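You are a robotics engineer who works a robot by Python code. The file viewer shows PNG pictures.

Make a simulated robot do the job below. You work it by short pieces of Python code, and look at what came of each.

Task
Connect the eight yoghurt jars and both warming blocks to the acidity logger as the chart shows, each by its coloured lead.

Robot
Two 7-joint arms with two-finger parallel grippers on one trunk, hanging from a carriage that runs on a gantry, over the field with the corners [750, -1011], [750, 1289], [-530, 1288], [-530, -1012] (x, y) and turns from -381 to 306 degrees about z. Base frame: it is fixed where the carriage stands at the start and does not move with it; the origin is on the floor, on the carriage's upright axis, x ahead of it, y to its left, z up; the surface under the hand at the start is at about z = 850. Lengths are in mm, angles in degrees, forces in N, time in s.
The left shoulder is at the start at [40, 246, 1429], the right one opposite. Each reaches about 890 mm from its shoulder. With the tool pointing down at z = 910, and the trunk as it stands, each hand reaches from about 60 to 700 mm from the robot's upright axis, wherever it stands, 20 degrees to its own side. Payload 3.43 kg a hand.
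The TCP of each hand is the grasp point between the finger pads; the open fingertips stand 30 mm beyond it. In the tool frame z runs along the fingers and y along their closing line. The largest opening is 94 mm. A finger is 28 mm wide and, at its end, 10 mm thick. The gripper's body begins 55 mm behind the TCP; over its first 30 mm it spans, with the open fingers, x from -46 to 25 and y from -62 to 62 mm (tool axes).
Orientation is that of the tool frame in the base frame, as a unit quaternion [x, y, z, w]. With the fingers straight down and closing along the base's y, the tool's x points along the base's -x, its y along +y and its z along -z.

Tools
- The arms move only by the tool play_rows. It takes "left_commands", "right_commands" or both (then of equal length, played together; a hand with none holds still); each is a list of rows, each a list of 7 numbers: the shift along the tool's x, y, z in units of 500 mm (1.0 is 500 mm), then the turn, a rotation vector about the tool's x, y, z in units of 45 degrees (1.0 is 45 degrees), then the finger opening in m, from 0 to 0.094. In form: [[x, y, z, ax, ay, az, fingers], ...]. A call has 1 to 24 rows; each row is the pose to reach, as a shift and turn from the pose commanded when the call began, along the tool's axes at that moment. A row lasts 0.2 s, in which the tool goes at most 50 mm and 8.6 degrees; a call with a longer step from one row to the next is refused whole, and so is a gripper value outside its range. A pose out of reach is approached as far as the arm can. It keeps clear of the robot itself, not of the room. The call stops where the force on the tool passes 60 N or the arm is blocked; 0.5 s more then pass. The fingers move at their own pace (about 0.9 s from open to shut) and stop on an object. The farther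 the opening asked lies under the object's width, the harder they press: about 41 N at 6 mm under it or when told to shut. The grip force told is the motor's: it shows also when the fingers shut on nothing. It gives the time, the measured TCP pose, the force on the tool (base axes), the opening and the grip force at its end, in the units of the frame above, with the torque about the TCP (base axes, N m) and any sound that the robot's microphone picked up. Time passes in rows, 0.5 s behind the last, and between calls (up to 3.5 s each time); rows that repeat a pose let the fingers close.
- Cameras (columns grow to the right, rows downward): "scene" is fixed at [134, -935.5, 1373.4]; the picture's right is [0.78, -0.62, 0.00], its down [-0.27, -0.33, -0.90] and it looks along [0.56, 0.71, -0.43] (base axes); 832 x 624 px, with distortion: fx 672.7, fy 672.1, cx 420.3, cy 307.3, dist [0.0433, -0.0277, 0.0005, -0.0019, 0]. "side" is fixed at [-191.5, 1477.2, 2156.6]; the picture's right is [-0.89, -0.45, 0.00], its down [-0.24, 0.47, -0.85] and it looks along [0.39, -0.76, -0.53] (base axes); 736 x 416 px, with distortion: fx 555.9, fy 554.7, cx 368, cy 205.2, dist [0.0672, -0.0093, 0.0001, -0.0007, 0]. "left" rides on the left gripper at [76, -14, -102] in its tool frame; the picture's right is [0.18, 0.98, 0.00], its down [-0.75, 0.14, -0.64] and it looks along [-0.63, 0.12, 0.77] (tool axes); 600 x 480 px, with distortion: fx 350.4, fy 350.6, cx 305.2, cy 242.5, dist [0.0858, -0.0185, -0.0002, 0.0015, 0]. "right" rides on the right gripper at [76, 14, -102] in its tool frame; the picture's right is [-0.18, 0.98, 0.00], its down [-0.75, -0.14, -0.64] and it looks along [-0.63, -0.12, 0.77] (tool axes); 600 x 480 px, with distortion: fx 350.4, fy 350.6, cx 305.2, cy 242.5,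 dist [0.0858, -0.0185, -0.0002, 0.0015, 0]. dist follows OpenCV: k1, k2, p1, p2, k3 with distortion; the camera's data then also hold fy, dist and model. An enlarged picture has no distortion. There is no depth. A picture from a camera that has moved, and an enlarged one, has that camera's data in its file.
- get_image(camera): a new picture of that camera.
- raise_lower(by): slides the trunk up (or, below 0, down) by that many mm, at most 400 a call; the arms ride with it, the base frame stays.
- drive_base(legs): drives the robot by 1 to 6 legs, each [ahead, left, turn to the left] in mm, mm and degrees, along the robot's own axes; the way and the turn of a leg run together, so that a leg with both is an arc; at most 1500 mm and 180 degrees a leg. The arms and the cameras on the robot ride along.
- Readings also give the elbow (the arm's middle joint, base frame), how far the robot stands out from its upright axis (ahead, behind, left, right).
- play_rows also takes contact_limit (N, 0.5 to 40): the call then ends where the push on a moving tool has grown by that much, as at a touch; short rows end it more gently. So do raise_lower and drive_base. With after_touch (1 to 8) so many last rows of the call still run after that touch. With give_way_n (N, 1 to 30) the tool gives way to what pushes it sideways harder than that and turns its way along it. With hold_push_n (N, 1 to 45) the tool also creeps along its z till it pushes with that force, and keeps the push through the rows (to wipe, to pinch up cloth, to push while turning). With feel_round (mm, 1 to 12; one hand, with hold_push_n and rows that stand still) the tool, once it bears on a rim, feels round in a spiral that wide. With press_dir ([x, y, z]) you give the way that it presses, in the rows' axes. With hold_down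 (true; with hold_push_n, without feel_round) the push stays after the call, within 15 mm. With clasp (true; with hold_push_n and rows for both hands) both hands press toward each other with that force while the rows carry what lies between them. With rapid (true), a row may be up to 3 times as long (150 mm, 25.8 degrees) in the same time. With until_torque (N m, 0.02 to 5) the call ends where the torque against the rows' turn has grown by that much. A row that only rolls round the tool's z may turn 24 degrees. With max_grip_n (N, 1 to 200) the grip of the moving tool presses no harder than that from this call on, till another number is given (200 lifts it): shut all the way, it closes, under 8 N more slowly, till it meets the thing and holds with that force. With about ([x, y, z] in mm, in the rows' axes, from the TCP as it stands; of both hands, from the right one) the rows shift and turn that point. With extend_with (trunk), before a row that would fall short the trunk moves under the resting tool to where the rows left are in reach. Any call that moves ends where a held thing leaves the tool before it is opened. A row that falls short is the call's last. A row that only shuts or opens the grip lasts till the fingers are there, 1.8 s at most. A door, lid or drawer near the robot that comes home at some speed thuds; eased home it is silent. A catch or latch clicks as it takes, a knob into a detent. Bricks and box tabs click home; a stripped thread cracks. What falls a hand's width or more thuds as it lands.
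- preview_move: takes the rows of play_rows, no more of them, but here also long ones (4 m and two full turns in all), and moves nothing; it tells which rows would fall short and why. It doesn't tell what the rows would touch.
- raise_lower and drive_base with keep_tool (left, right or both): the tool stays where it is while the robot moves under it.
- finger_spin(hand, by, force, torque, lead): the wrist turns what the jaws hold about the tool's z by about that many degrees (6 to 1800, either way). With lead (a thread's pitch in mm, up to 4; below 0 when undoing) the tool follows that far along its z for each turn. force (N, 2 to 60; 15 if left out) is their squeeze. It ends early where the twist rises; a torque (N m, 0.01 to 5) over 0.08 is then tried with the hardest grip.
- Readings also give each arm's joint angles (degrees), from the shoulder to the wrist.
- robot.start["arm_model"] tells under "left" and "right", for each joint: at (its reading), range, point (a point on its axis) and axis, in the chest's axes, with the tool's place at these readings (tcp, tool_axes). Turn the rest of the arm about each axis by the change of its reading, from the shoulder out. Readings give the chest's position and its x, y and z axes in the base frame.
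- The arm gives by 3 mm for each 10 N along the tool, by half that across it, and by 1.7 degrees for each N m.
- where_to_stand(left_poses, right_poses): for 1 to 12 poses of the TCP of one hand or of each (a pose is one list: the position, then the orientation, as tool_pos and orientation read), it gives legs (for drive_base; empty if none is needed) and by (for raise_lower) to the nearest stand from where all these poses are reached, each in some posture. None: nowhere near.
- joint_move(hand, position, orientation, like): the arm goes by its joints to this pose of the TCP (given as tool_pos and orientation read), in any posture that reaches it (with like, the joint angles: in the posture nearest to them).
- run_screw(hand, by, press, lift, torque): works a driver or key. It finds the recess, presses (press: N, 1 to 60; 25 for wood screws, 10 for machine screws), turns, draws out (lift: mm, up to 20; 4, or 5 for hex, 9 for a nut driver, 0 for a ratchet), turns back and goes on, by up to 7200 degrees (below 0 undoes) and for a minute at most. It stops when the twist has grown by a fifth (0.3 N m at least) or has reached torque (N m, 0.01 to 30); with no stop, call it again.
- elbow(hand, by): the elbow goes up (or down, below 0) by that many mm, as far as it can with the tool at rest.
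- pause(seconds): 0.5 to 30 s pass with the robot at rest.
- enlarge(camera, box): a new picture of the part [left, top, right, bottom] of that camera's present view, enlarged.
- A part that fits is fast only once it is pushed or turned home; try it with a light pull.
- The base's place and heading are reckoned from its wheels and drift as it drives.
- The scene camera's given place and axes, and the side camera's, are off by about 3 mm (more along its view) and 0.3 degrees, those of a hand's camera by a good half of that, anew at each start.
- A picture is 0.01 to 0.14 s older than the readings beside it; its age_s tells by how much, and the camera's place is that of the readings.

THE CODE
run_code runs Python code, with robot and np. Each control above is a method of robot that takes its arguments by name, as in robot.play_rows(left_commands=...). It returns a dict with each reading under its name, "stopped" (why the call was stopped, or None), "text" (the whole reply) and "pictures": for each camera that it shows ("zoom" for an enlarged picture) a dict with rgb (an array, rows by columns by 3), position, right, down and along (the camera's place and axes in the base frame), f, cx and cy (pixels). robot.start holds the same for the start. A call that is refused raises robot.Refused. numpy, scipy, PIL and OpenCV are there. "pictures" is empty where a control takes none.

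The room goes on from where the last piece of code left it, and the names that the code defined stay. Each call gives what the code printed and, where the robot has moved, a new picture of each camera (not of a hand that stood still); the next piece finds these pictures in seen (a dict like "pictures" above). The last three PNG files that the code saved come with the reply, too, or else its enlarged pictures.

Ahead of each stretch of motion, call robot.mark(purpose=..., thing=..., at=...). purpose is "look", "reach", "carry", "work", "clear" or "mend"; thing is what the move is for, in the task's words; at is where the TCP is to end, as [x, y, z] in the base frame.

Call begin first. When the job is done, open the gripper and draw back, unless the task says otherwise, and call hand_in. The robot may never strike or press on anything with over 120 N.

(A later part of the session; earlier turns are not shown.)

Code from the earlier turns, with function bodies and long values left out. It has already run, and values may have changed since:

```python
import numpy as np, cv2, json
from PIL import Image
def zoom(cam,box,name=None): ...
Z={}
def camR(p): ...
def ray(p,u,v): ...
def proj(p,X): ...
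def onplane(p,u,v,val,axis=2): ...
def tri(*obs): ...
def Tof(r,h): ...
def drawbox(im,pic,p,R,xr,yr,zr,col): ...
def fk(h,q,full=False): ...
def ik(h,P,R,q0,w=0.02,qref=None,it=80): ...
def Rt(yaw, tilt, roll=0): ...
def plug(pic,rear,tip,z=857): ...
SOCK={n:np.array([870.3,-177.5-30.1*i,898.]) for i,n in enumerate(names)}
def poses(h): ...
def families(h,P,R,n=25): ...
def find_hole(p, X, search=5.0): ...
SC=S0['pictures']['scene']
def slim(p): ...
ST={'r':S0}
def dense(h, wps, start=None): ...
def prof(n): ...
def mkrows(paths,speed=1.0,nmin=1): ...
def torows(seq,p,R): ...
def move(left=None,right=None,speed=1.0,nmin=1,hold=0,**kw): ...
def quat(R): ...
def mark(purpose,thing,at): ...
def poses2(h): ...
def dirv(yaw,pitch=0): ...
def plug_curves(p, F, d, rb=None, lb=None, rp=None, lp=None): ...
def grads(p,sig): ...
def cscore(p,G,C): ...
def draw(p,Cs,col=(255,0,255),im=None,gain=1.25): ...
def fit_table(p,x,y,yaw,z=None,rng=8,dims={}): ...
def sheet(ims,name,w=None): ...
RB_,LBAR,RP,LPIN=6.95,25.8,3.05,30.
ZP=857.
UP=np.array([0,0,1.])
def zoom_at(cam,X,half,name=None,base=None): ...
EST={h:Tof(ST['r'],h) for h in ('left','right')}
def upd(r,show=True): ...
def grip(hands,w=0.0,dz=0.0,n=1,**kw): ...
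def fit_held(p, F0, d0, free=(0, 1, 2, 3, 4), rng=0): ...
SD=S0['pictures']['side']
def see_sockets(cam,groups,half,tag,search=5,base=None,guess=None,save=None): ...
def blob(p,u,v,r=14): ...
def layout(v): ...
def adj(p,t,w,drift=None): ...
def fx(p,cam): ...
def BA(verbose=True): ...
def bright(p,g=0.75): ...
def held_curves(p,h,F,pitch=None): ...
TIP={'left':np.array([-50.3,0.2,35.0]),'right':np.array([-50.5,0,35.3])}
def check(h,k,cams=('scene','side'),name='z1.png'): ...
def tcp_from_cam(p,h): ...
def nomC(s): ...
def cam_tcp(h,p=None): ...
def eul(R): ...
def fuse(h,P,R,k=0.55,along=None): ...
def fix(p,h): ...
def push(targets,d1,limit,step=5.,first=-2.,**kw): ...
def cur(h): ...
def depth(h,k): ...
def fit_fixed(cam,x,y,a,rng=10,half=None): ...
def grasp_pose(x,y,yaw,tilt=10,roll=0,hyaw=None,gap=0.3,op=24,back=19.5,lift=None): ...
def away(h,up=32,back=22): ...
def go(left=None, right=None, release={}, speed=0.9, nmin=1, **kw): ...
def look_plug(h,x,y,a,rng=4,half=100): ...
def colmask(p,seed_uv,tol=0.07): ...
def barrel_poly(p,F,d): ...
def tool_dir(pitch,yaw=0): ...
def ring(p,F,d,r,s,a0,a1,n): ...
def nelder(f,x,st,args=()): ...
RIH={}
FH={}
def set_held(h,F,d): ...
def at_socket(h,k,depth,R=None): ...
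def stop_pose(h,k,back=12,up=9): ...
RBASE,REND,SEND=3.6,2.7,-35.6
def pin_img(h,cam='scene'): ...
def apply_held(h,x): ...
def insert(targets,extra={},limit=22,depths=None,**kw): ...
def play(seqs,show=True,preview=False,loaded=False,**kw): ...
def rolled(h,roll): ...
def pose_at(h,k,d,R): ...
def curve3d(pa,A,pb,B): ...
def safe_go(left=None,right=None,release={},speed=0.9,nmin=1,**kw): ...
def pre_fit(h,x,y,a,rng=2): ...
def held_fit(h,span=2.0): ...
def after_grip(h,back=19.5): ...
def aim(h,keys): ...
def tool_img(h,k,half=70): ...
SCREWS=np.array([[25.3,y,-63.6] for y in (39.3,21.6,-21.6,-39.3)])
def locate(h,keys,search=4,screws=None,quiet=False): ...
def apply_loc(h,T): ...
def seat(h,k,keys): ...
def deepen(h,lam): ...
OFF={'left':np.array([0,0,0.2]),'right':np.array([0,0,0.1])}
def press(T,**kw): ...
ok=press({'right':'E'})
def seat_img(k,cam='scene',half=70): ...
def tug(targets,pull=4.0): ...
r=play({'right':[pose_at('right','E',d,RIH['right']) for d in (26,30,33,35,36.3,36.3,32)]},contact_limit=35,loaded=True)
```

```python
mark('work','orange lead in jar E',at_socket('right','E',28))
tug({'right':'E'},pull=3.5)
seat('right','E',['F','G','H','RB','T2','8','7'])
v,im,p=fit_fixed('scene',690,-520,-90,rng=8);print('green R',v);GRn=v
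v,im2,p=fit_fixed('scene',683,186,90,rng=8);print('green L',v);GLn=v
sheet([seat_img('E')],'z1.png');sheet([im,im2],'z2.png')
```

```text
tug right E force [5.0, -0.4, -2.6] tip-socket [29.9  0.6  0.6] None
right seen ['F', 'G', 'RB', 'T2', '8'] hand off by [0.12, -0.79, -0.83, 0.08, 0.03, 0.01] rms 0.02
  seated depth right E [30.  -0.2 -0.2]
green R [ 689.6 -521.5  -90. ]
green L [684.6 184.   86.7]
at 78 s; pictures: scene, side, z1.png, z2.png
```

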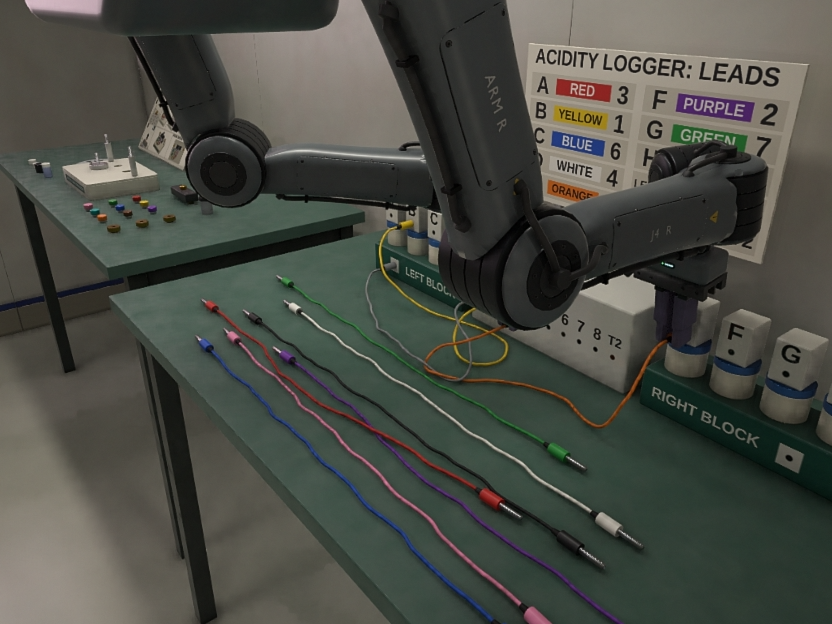

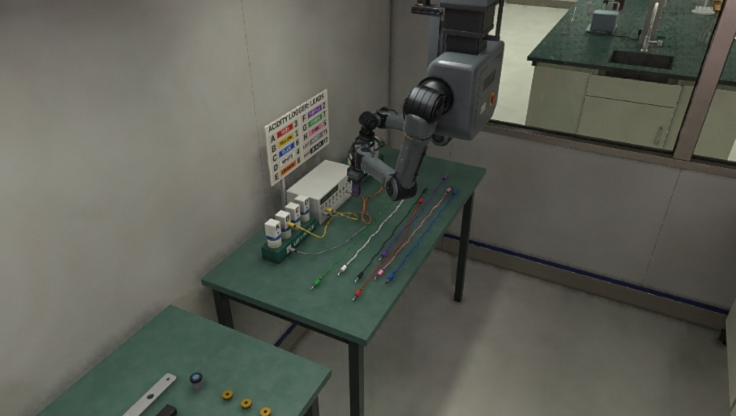

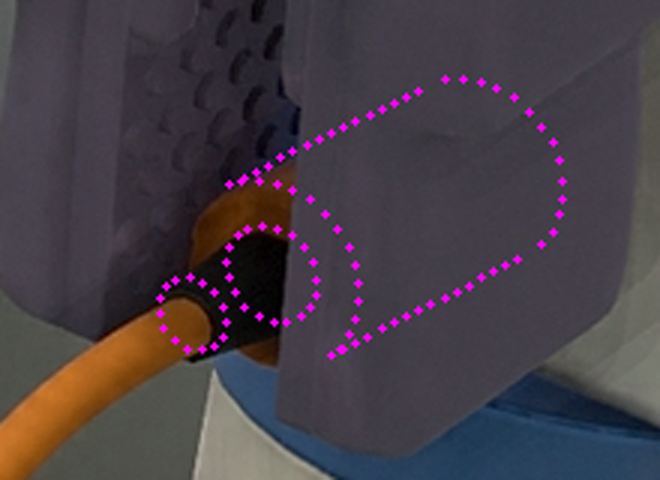

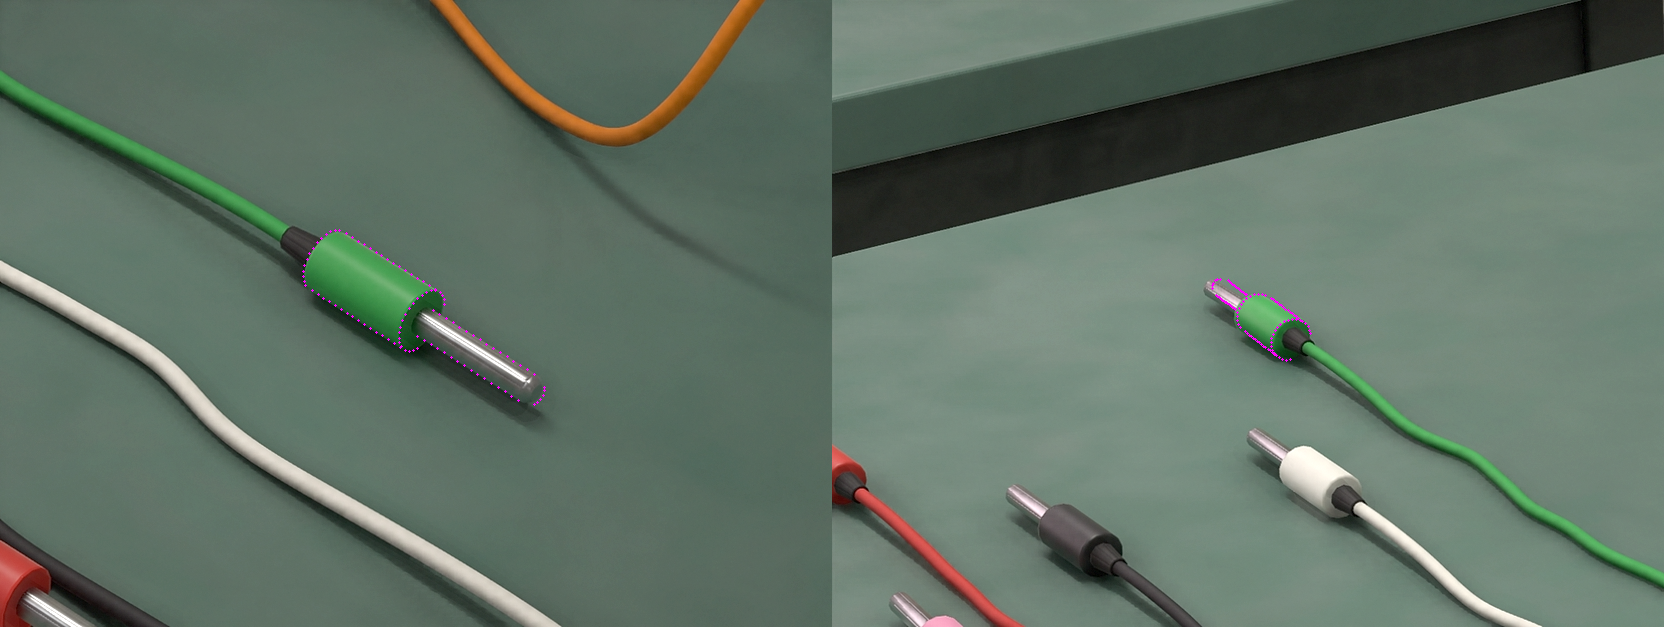

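```python
RIH['left']=rolled('left',-3)
a=stop_pose('left','8')
mark('carry','orange lead to socket 8',a[0])
pl,Rl=cur('left')
r=safe_go(left=[(pl+[2,-12,0],Rl),(a[0]+[-10,25,14],a[1]),a],right=away('right',26,22)+[([775,-600,1005],Rt(-35,8),0.024),([705,-615,965],Rt(-75,10),0.026)],release={'right':0.021})
if r:
    i1=aim('left',['3','4','5','6','7','T2'])
    sheet([i1,pin_img('left')],'z1.png')
```

```text
t=83.6 stopped=None
 left: [ 804.6 -416.   937.9] yaw -0.0 roll -2.9 tilt 6.4 F [-0.6, 0.0, 0.6] T [-0.02, -0.01, 0.02] w 12.6 g 40.8 q [22, -10, -43, 61, -22, -76, 66]
 right: [ 704.6 -615.1  964.6] yaw -75.2 roll 0.2 tilt 10.1 F [0.8, 0.2, 0.0] T [0.0, 0.01, 0.04] w 25.1 g 0.1 q [-14, 8, 5, 108, -38, -91, 111] 
   left measured-aim [-0.1 -0.9  0.9]
   right measured-aim [-0.   1.2 -0. ]
left seen ['3', '4', '5'] hand off by [-0.34, 0.0, -0.62, 0.05, 0.01, -0.05] rms 0.03
left held shift -0.05 pitch 0.32
left tip [-49.1   0.1  33. ] pitch 7.0
at 84 s; pictures: scene, right, left, side, z1.png
```

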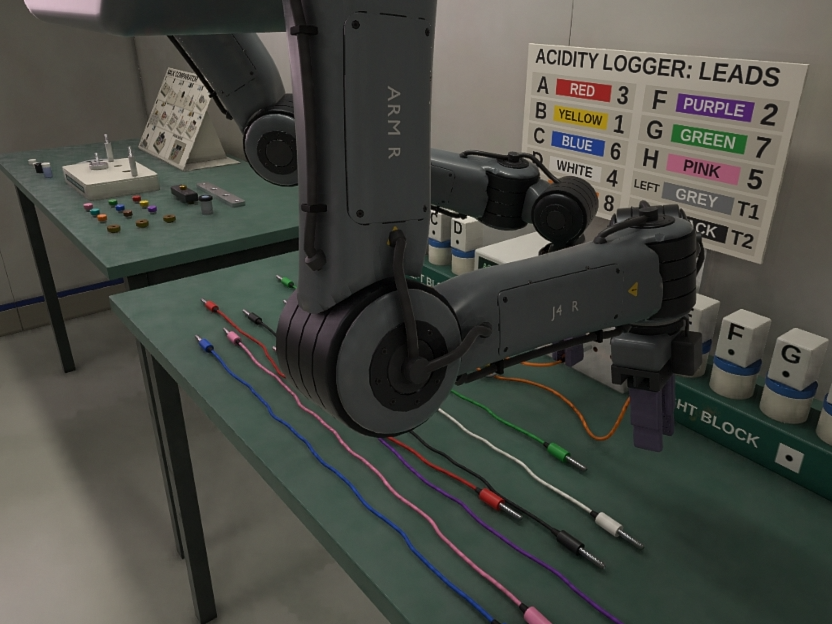

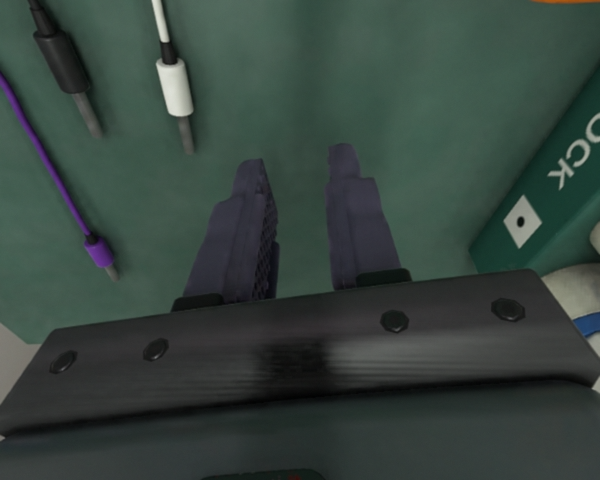

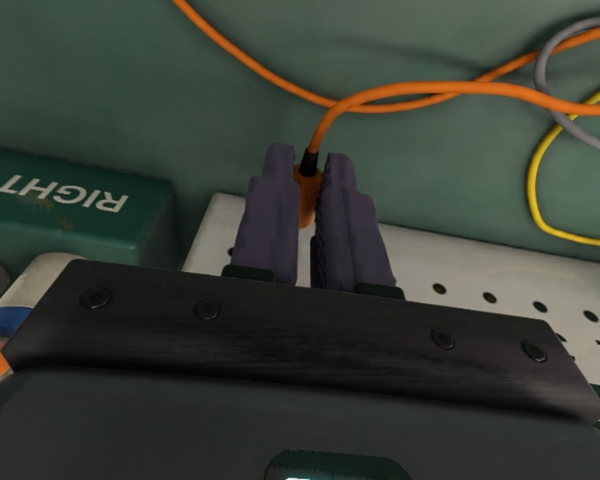

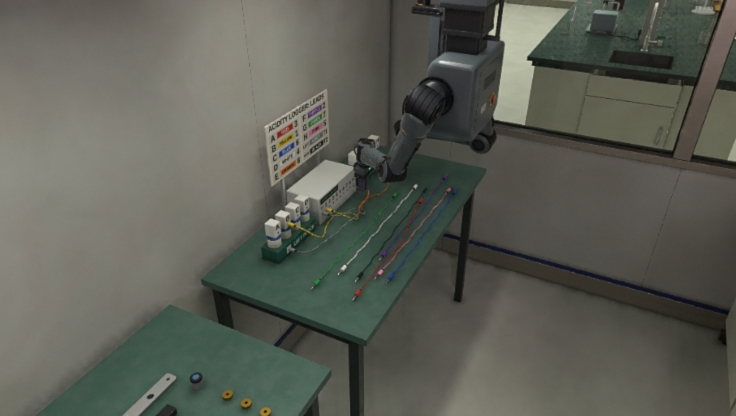

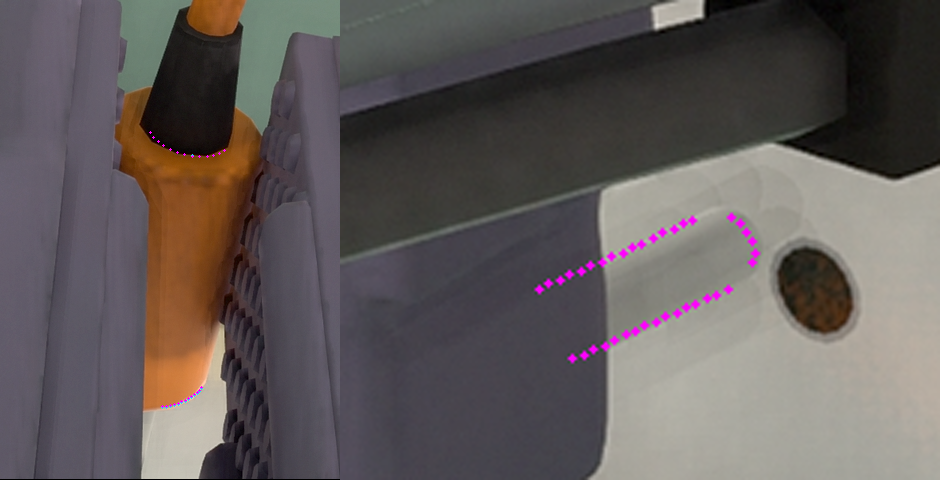

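```python
OFF['left']=np.array([0,0,0.1])
mark('work','orange lead into socket 8',at_socket('left','8',30))
ok=press({'left':'8'});print(ok)
seat('left','8',['3','4','5','6','T2'])
sheet([seat_img('8')],'z1.png')
p=zoom_at('side',[750,-330,ZP],70,base=SD);Image.fromarray(bright(p)).save('z2.png')
```

```text
t=87.5 stopped=None
 left: [ 844.4 -417.2  928.5] yaw 0.1 roll 0.2 tilt 6.2 F [-7.9, 2.1, 1.7] T [0.1, 0.25, 0.04] w 12.6 g 41.1 q [31, -14, -43, 44, -22, -71, 66]
 right: [ 703.6 -614.3  963.6] yaw -75.2 roll 0.2 tilt 10.0 F [0.0, -0.1, 0.2] T [-0.02, 0.02, -0.04] w 25.1 g 0.1 q [-14, 8, 5, 108, -38, -91, 111] {'heard': 'snap'}
   left measured-aim [-3.6 -0.4  1.8]
  tip-socket left 8 [28.1 -0.2  1.2]
  tug left 8 force [6.0, 1.1, -2.7] tip-socket [27.2 -0.6  0.9] None
True
left seen ['4', '5', '6', 'T2'] hand off by [1.04, 0.75, -0.63, 0.03, -0.0, -0.04] rms 0.02
  seated depth left 8 [28.2  0.2  0.3]
at 88 s; pictures: scene, left, side, z1.png, z2.png
```

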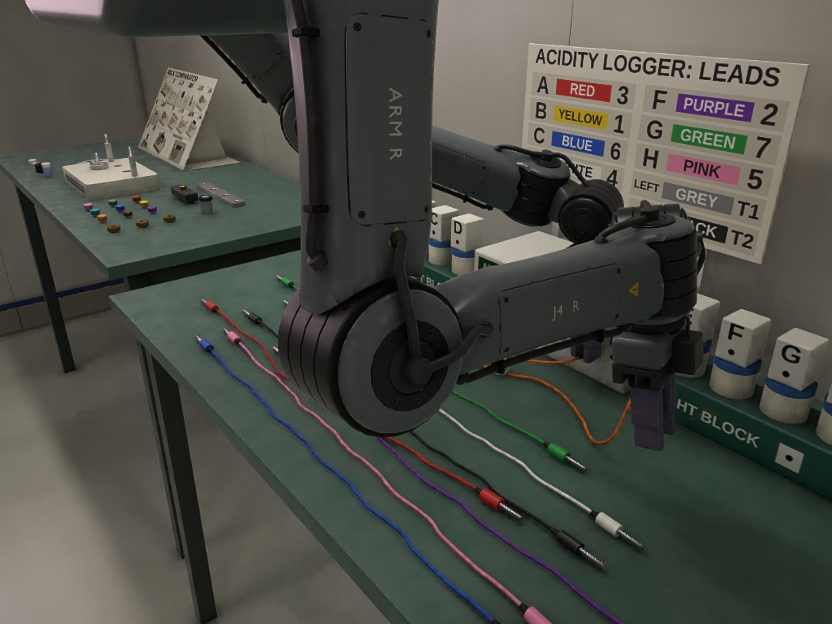

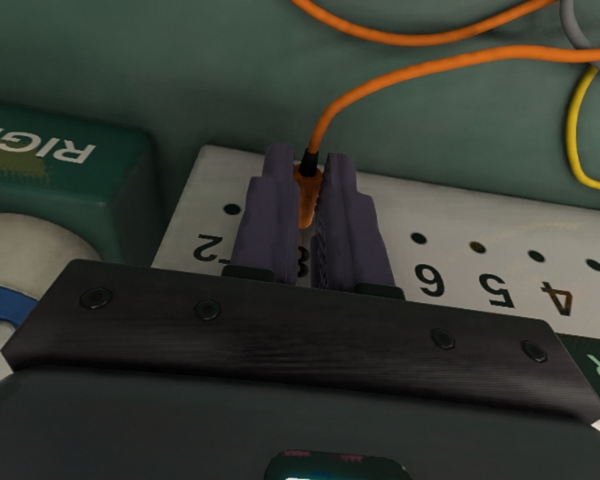

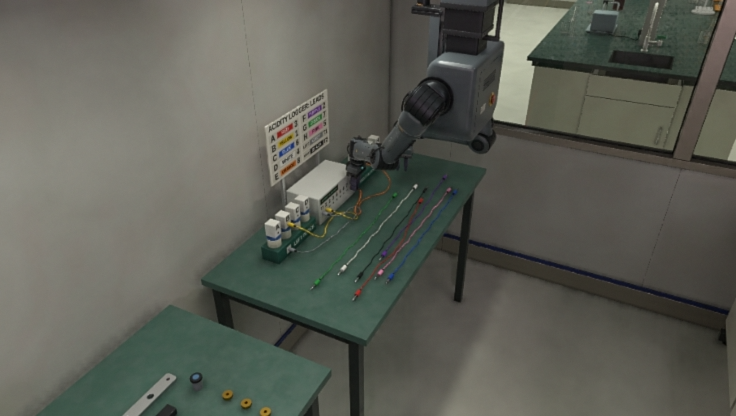

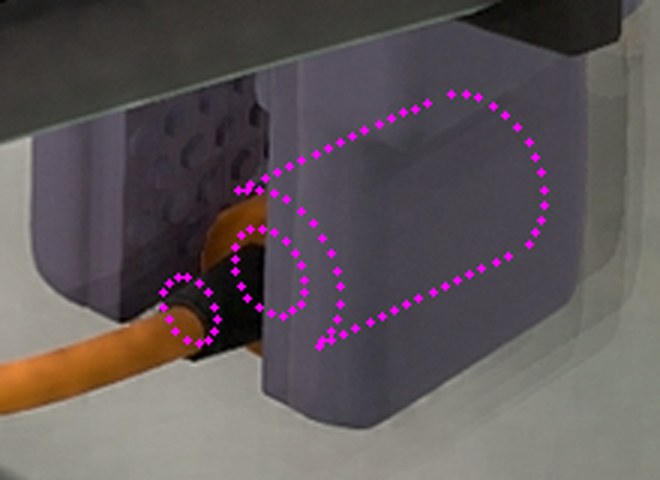

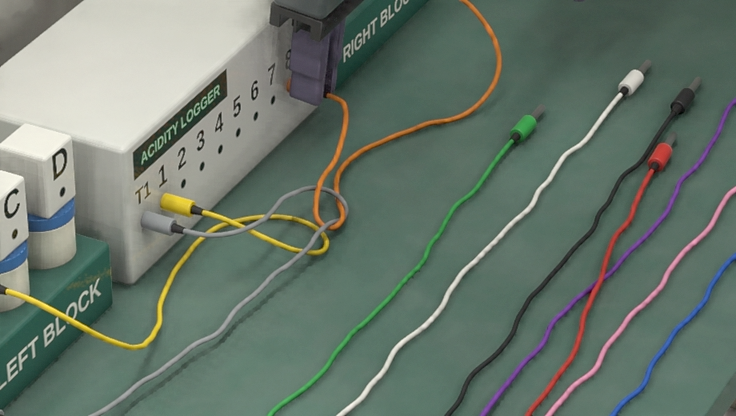

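```python
ROLL={'left':0,'right':0}
def set_held(h,F,d,quiet=False):
    F=np.array([F[0],0.1 if h=='left' else 0.0,F[2]]);pitch=np.degrees(np.arctan2(d[2],-d[0]));FH[h]=(F,pitch)
    TIP[h]=F+LPIN*tool_dir(pitch);RIH[h]=Rt(0,pitch,ROLL[h])
    if not quiet: print(h,'tip',TIP[h],'pitch',round(pitch,1))
def after_grip(h,back=19.5):
    P,R=EST[h];t=(ZP-1.0-P[2])/R[2,2];pitch=np.degrees(np.arcsin(-R[2,0]/np.hypot(R[2,0],R[2,2])))
    set_held(h,np.array([0,0,t])+(back+1)*tool_dir(pitch),tool_dir(pitch),True)
    x,im=held_fit(h,3.0);apply_held(h,(x[0]+0.15*x[1],0));deepen(h,0.6*x[1]);return im
def aim(h,keys,screws=None):
    T,ob=locate(h,keys,screws=screws);apply_loc(h,T)
    x,im=held_fit(h)
    if abs(x[0])>0.8 or abs(x[1])>1.6: print('  plug may have moved in the fingers')
    return im
def hover(h,v,up=35,**kw):
    g=grasp_pose(*v,**kw);return g[0]+up*UP,g[1]
GLn=np.array([684,185,90.]);PLUG={'left':GLn,'right':GRn}
hl=hover('left',GLn,tilt=8);hr=hover('right',GRn,tilt=8)
mark('reach','green lead',hl[0]-35*UP)
r=safe_go(left=away('left',38,22)+[([760,-250,985],Rt(25,8),0.024),([695,90,960],Rt(80,8),0.026),(*hl,0.026)],right=[([698,-560,955],Rt(-82,9)),(*hr,0.026)],release={'left':0.021})
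def look_both(**kw):
    ims=[]
    for h in PLUG:
        v,im,p=look_plug(h,*PLUG[h],**kw);print(h,'plug',v,'was',PLUG[h]);PLUG[h]=v;ims.append(im);Z['look'+h]=p
    sheet(ims,'z1.png')
if r: look_both()
```

```text
t=93.5 stopped=None
 left: [679.7 158.  917.9] yaw 90.2 roll 0.1 tilt 7.5 F [-0.1, 0.2, 0.1] T [0.02, -0.03, -0.03] w 25.5 g 0.1 q [-11, 3, 31, 94, -12, -82, 73]
 right: [ 688.6 -498.6  916.7] yaw -90.2 roll 0.1 tilt 8.4 F [-0.1, -0.1, -0.9] T [0.01, -0.02, -0.01] w 25.1 g 0.0 q [-10, 13, -21, 99, -22, -89, 135] 
   left measured-aim [-3.  -2.8  0.8]
   right measured-aim [ 0.1 -0.3 -0.4]
left plug [685.5 186.5  89.6] was [684. 185.  90.]
right plug [ 691.7 -518.8  -89.6] was [ 689.6 -521.5  -90. ]
at 93 s; pictures: scene, right, left, side, z1.png
```

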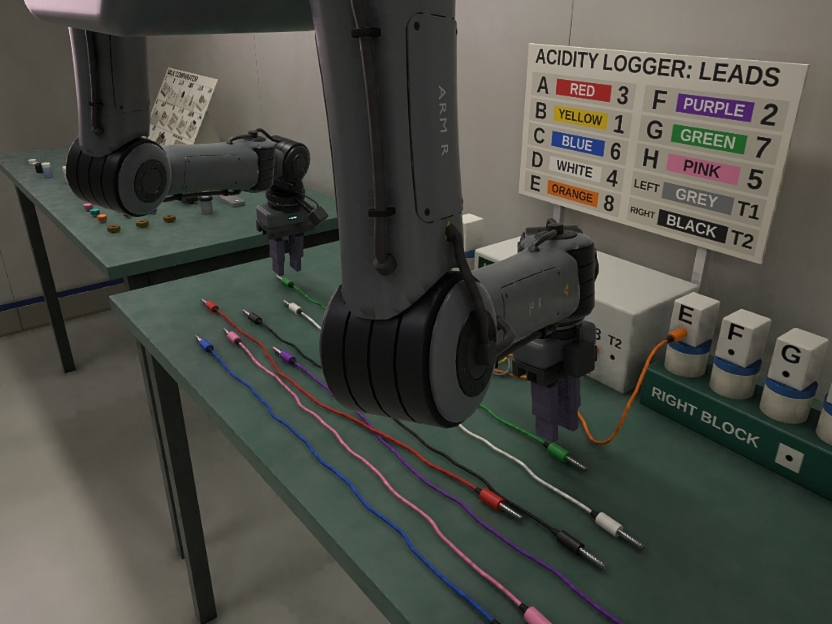

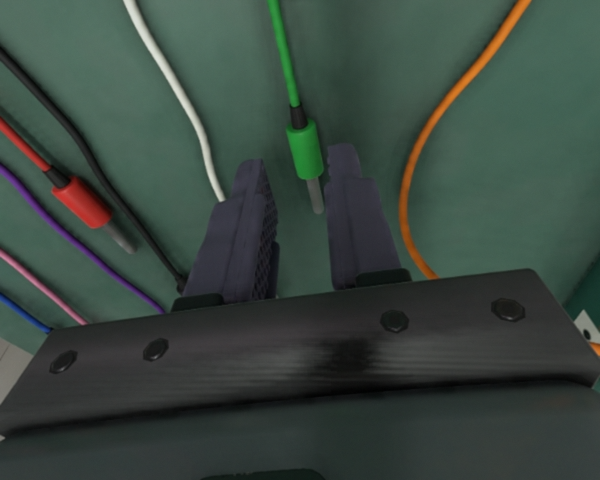

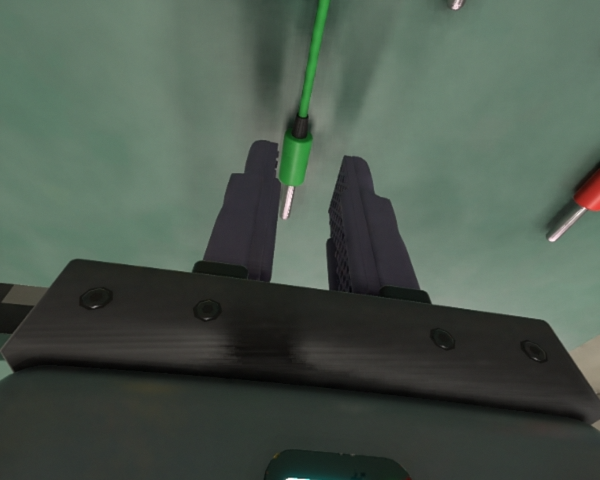

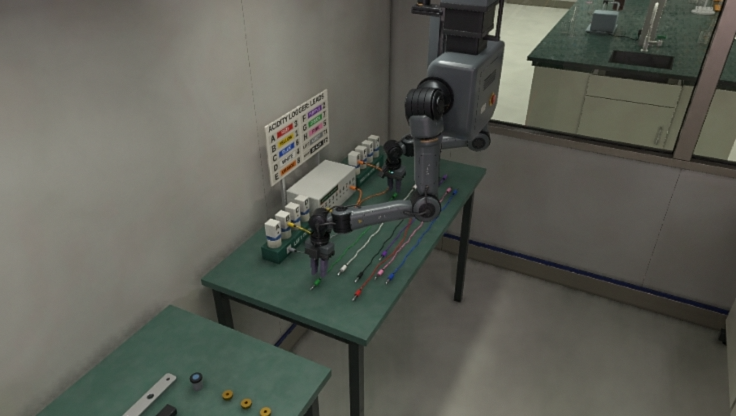

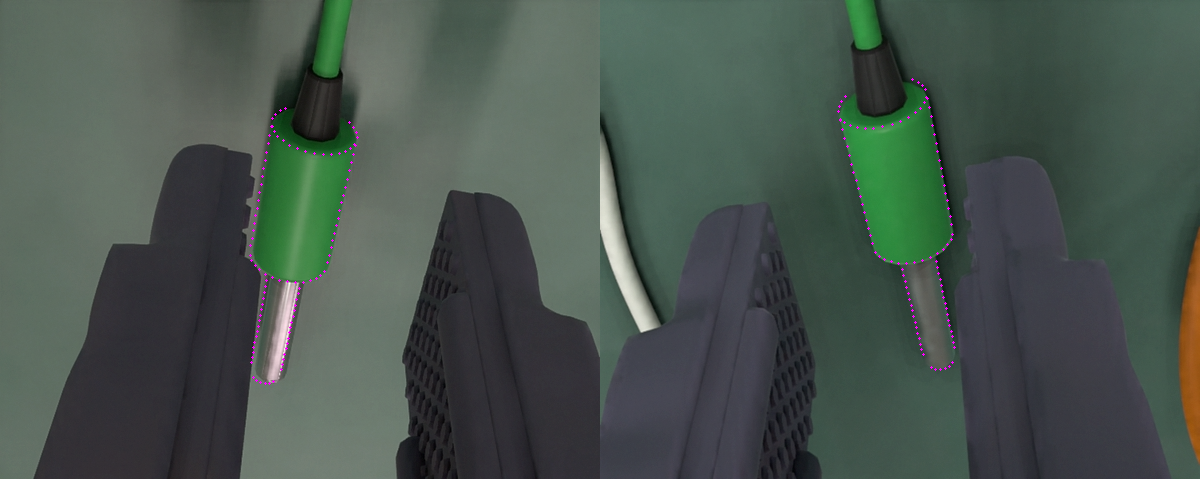

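```python
def pick(kw={}):
    g={h:grasp_pose(*PLUG[h],**({'tilt':8,'gap':0.0,'back':20}|kw.get(h,{}))) for h in PLUG}
    r=move(**{h:[(g[h][0]+18*UP,g[h][1]),(g[h][0],g[h][1])] for h in g},nmin=7,contact_limit=5)
    if r['stopped'] and max(EST[h][0][2]-g[h][0][2] for h in g)>1.5:
        print('stopped early',{h:EST[h][0]-g[h][0] for h in g});return False
    grip(list(PLUG),0.0,show=False);print('widths',{h:ST['r'][h+'_width'] for h in PLUG})
    sheet([after_grip(h,20) for h in PLUG],'z1.png')
    return all(11<ST['r'][h+'_width']<13.6 for h in PLUG)
if pick():
    pl,Rl=cur('left');pr,Rr_=cur('right');a=stop_pose('left','7');b=stop_pose('right','G')
    mark('carry','green lead to socket 7 and jar G',a[0])
    r=safe_go(left=[(pl+[2,-8,22],Rl),([715,0,960],Rt(55,8)),([770,-220,975],Rt(20,8)),(a[0]+[-12,30,18],a[1]),a],
         right=[(pr+[0,0,20],Rr_),([715,-540,955],Rt(-60,8)),([770,-620,990],Rt(-25,8)),(b[0]+[-18,4,0],Rt(-3,8)),b],speed=0.8)
    if r:
        i1=aim('left',['2','3','4','5','6','T2']);i2=aim('right',['F','H','RB','T2'])
        sheet([i1,pin_img('left'),i2,pin_img('right')],'z2.png')
```

```text
t=95.5 stopped=None
 left: [684.  165.8 881.5] yaw 89.7 roll -0.1 tilt 8.1 F [-0.1, 0.1, -1.0] T [0.0, 0.02, 0.02] w 25.5 g 0.1 q [-10, 6, 28, 86, -10, -76, 73]
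 right: [ 692.4 -495.8  881.4] yaw -89.5 roll -0.3 tilt 7.9 F [0.2, -0.2, 0.3] T [-0.01, 0.0, 0.01] w 25.1 g 0.1 q [-7, 14, -24, 92, -20, -83, 135] 
   left measured-aim [-0.7  2.   0.3]
   right measured-aim [ 1.2 -0.   0.2]
widths {'left': 12.2, 'right': 12.4}
left held shift -2.61 pitch 0.67
left tip [-48.    0.1  32.9] pitch 8.2
left tip [-48.2   0.1  33.2] pitch 8.2
right held shift -0.33 pitch -1.8
right tip [-49.9   0.   33. ] pitch 8.0
right tip [-49.3   0.   32.1] pitch 8.0
t=101.0 stopped=None
 left: [ 803.5 -387.8  935.8] yaw 0.0 roll 0.1 tilt 8.3 F [-0.5, 0.6, -0.3] T [-0.02, -0.03, 0.05] w 12.2 g 40.6 q [20, -6, -45, 66, -21, -78, 66]
 right: [ 820.2 -664.  1003.1] yaw -0.1 roll 0.0 tilt 8.3 F [0.2, -0.7, 0.2] T [-0.05, 0.01, -0.01] w 12.4 g 41.3 q [10, -2, 30, 90, -68, -92, 37] 
   left measured-aim [-1.1 -0.8  0.6]
   right measured-aim [-0.8  1.7 -0.3]
left seen ['2', '3', '4', 'T2'] hand off by [-1.11, 0.19, -1.15, 0.07, 0.01, -0.01] rms 0.03
left held shift -0.19 pitch 0.95
right seen ['F'] hand off by [-0.79, 0.05, -0.99, -0.01, 0.01, 0.01] rms 0.0
right held shift -0.13 pitch 0.75
at 101 s; pictures: scene, right, left, side, z1.png, z2.png
```

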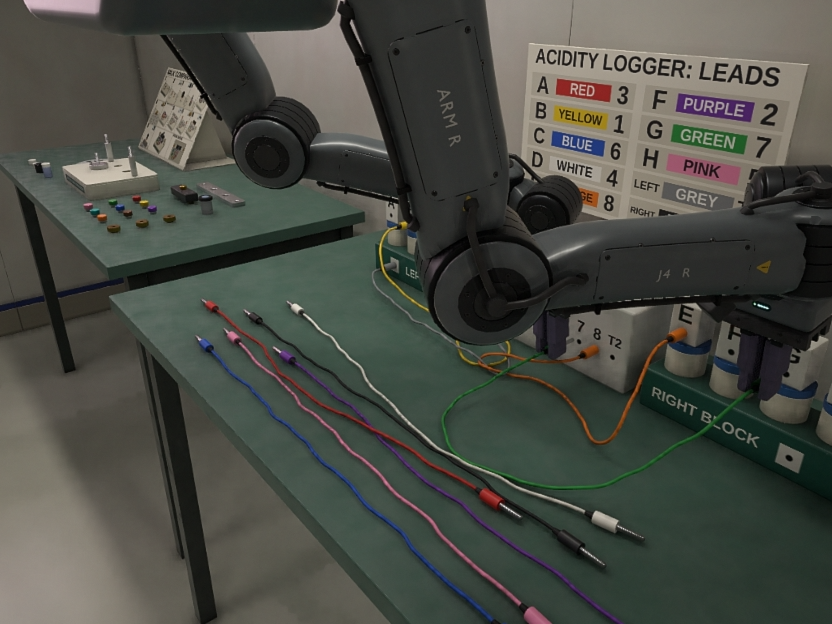

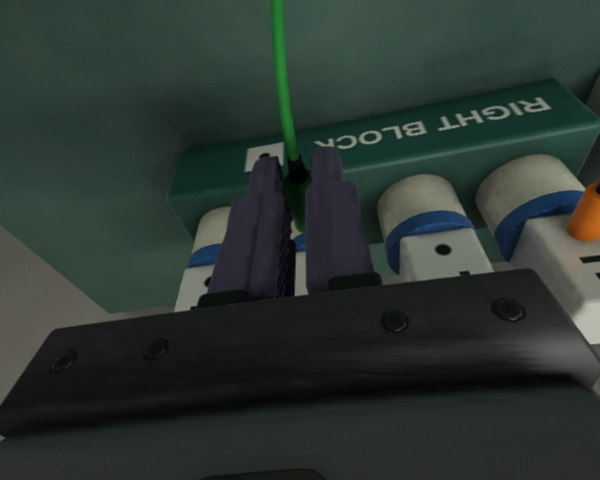

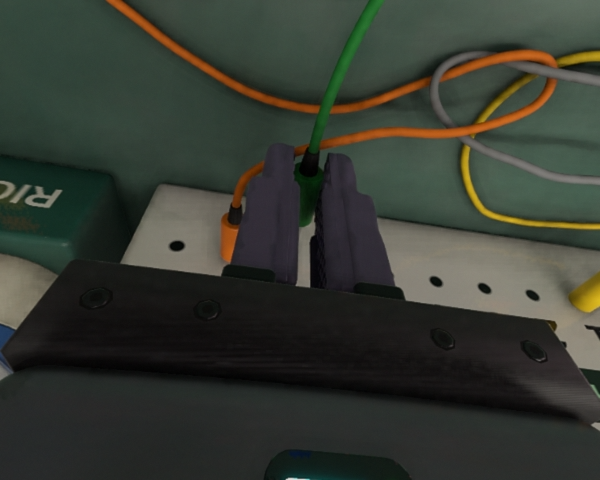

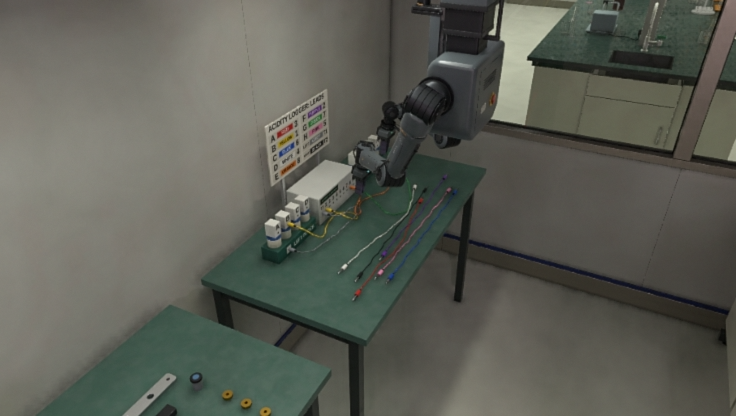

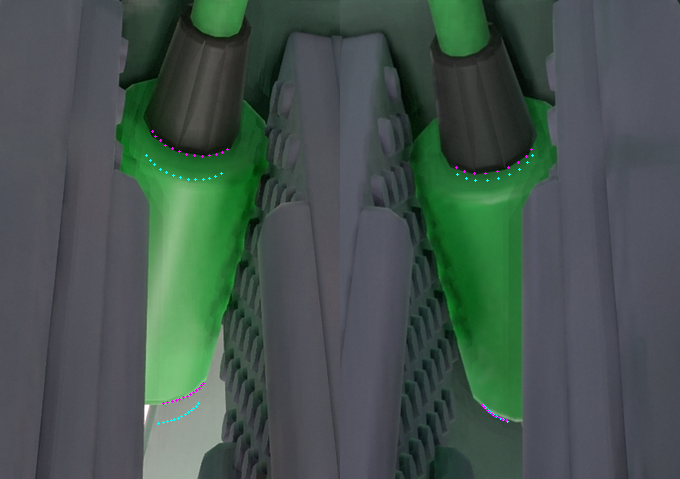

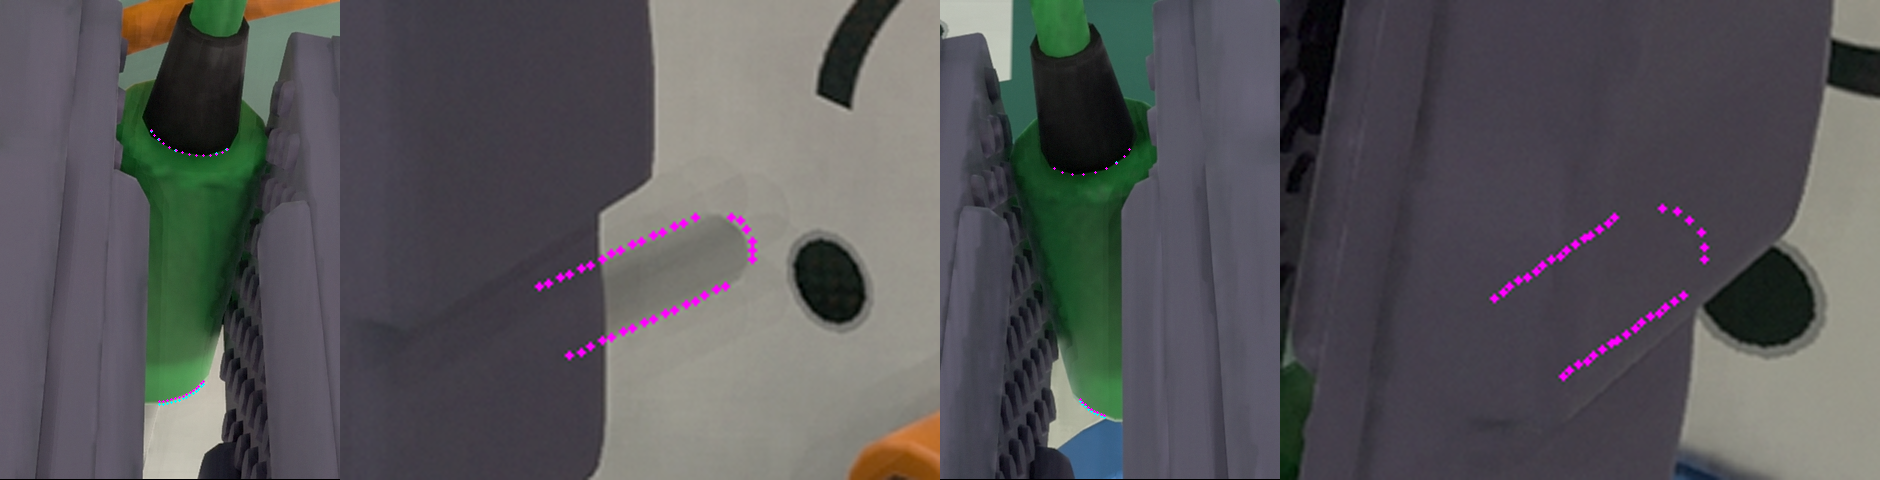

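```python
def find_screws(h):
    # screw heads on the housing in the scene camera, by a ring-shaped edge score
    P,R=EST[h];p=zoom_at('scene',P+R@[0,0,-25],70,base=SC);G=grads(p,1.0);a=np.linspace(0,2*np.pi,20,endpoint=False)
    rings=[P+(s+np.c_[0*a-0.3,2.45*np.cos(a),2.45*np.sin(a)])@R.T for s in SCREWS];C=camR(p)
    sc=[(-cscore(p,G,[c+C[:,0]*u+C[:,1]*v for c in rings]),u,v) for u in np.arange(-3,3.1,.4) for v in np.arange(-3,3.1,.4)]
    x,f=nelder(lambda x:-cscore(p,G,[c+C[:,0]*x[0]+C[:,1]*x[1] for c in rings]),min(sc)[1:],[.2,.2])
    print('screws shifted by',np.round(x,2).tolist(),'score',round(-f,2),'median',round(-np.median([s[0] for s in sc]),2))
    return p,[proj(p,P+R@s+C[:,0]*x[0]+C[:,1]*x[1]) for s in SCREWS]
sw=find_screws('right')
T_,ob=locate('right',['F','H','RB'],screws=sw);apply_loc('right',T_)
im,ps=tool_img('right','G');Image.fromarray(cv2.resize(im,None,fx=1.5,fy=1.5,interpolation=cv2.INTER_CUBIC)).save('z1.png')
def tail_img(h):
    P,R=EST[h];F,pt=FH[h];d=R@tool_dir(pt);F=P+R@F;p=zoom_at('scene',F-30*d,70,base=SC)
    u,v=np.clip(proj(p,F-32*d),[60,50],[772,570]).astype(int);im=cv2.resize(bright(p,0.55)[v-50:v+50,u-60:u+60],None,fx=5,fy=5,interpolation=cv2.INTER_CUBIC)
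    for c in (ring(p,F,d,REND,SEND,-180,180,24),ring(p,F,d,RBASE,-LBAR,-180,180,24),ring(p,F,d,6.7,-LBAR,-180,180,36)):
        for q in proj(p,c): cv2.circle(im,tuple(np.round((q-[u-60,v-50]+.5)*5).astype(int)),2,(255,0,255),-1)
    return im
sheet([tail_img('right'),tail_img('left')],'z2.png')
```

```text
screws shifted by [-0.07, 0.12] score 3.44 median 1.16
right seen ['F'] hand off by [0.12, 0.05, -0.14, 0.0, -0.03, -0.01] rms 0.0
at 101 s; pictures: z1.png, z2.png
```

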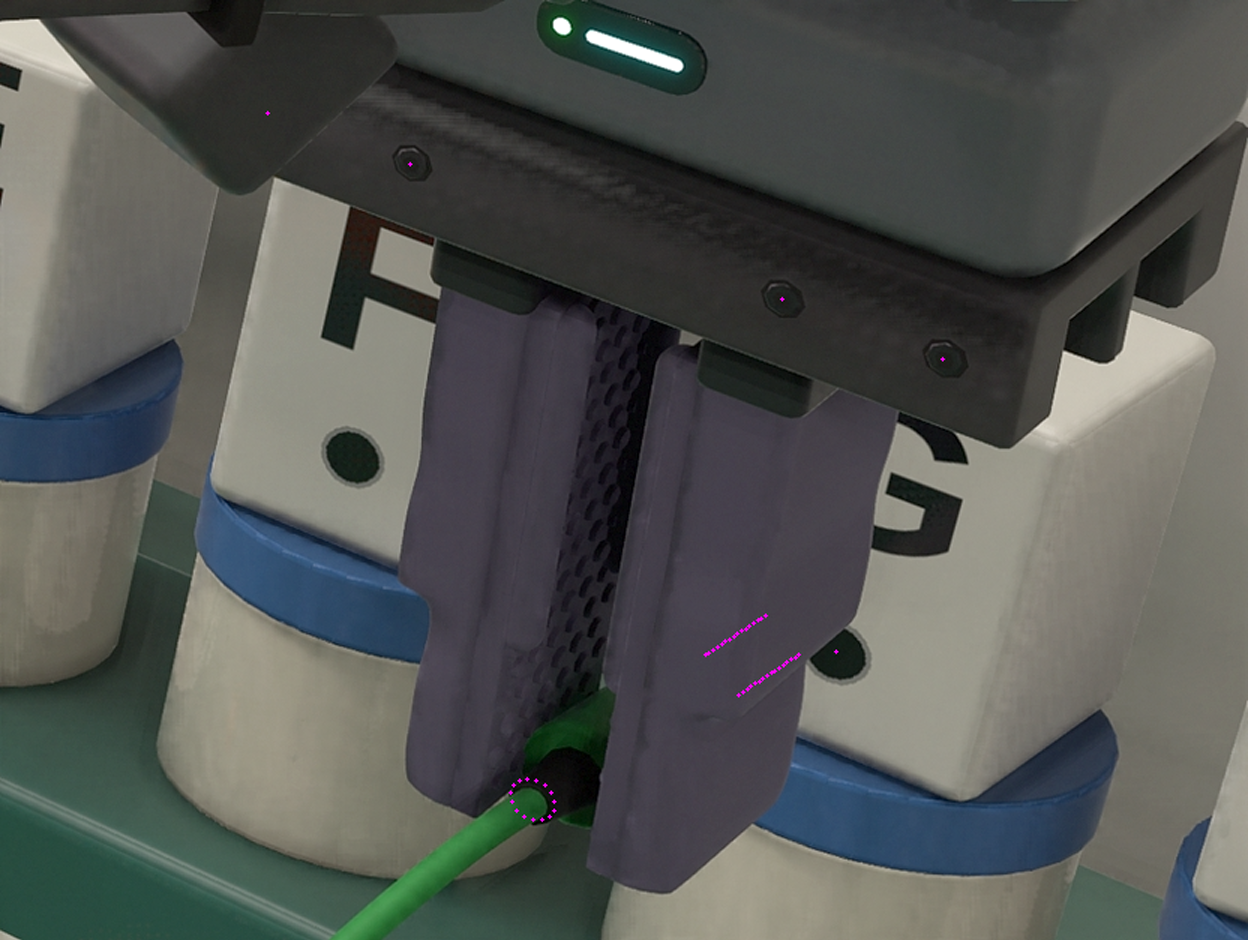

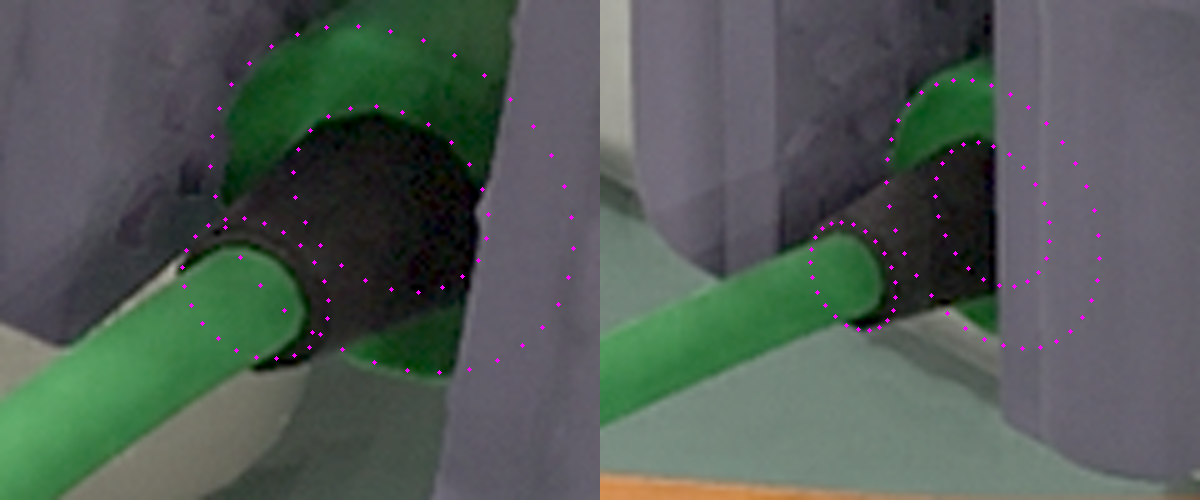

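```python
deepen('right',0.9);deepen('left',0.3)
T={'left':'7','right':'G'}
mark('work','green lead into socket 7 and jar G',at_socket('left','7',30))
ok=press(T);print(ok)
seat('left','7',['2','3','4','5','6','T2']);seat('right','G',['F','H','RB'])
sheet([seat_img('7'),seat_img('G')],'z1.png')
```

```text
right tip [-49.8   0.   32.9] pitch 8.0
left tip [-48.4   0.1  33.5] pitch 8.2
t=104.8 stopped=None
 left: [ 846.3 -386.8  925.7] yaw -0.1 roll 0.0 tilt 8.1 F [-5.6, -0.9, 1.3] T [0.01, 0.02, 0.05] w 12.2 g 40.9 q [27, -10, -43, 53, -20, -72, 63]
 right: [ 863.1 -665.   994.9] yaw 0.1 roll 0.3 tilt 7.9 F [-1.9, 2.5, -1.2] T [0.09, 0.09, 0.1] w 12.4 g 40.8 q [15, 5, 22, 80, -61, -87, 38] {'heard': 'snap, snap'}
   left measured-aim [-2.   0.1 -0.6]
   right measured-aim [-1.9  0.5 -0.4]
  tip-socket left 7 [29.9 -0.  -0.6]
  tip-socket right G [30.1  0.8 -0.3]
  tug left 7 force [2.7, -1.5, -3.0] tip-socket [30.1  0.2 -0.4] None
  tug right G force [3.2, 2.1, -5.9] tip-socket [29.7  0.7  0.4] None
True
left seen ['3', '4', '5', 'T2'] hand off by [0.48, -0.13, 0.04, -0.01, -0.0, -0.04] rms 0.02
  seated depth left 7 [30.6  0.1 -0.3]
right seen ['F', 'H', 'RB'] hand off by [-0.13, -0.54, -0.51, 0.04, 0.05, -0.01] rms 0.02
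  seated depth right G [29.5  0.2 -0.2]
at 105 s; pictures: scene, right, left, side, z1.png
```

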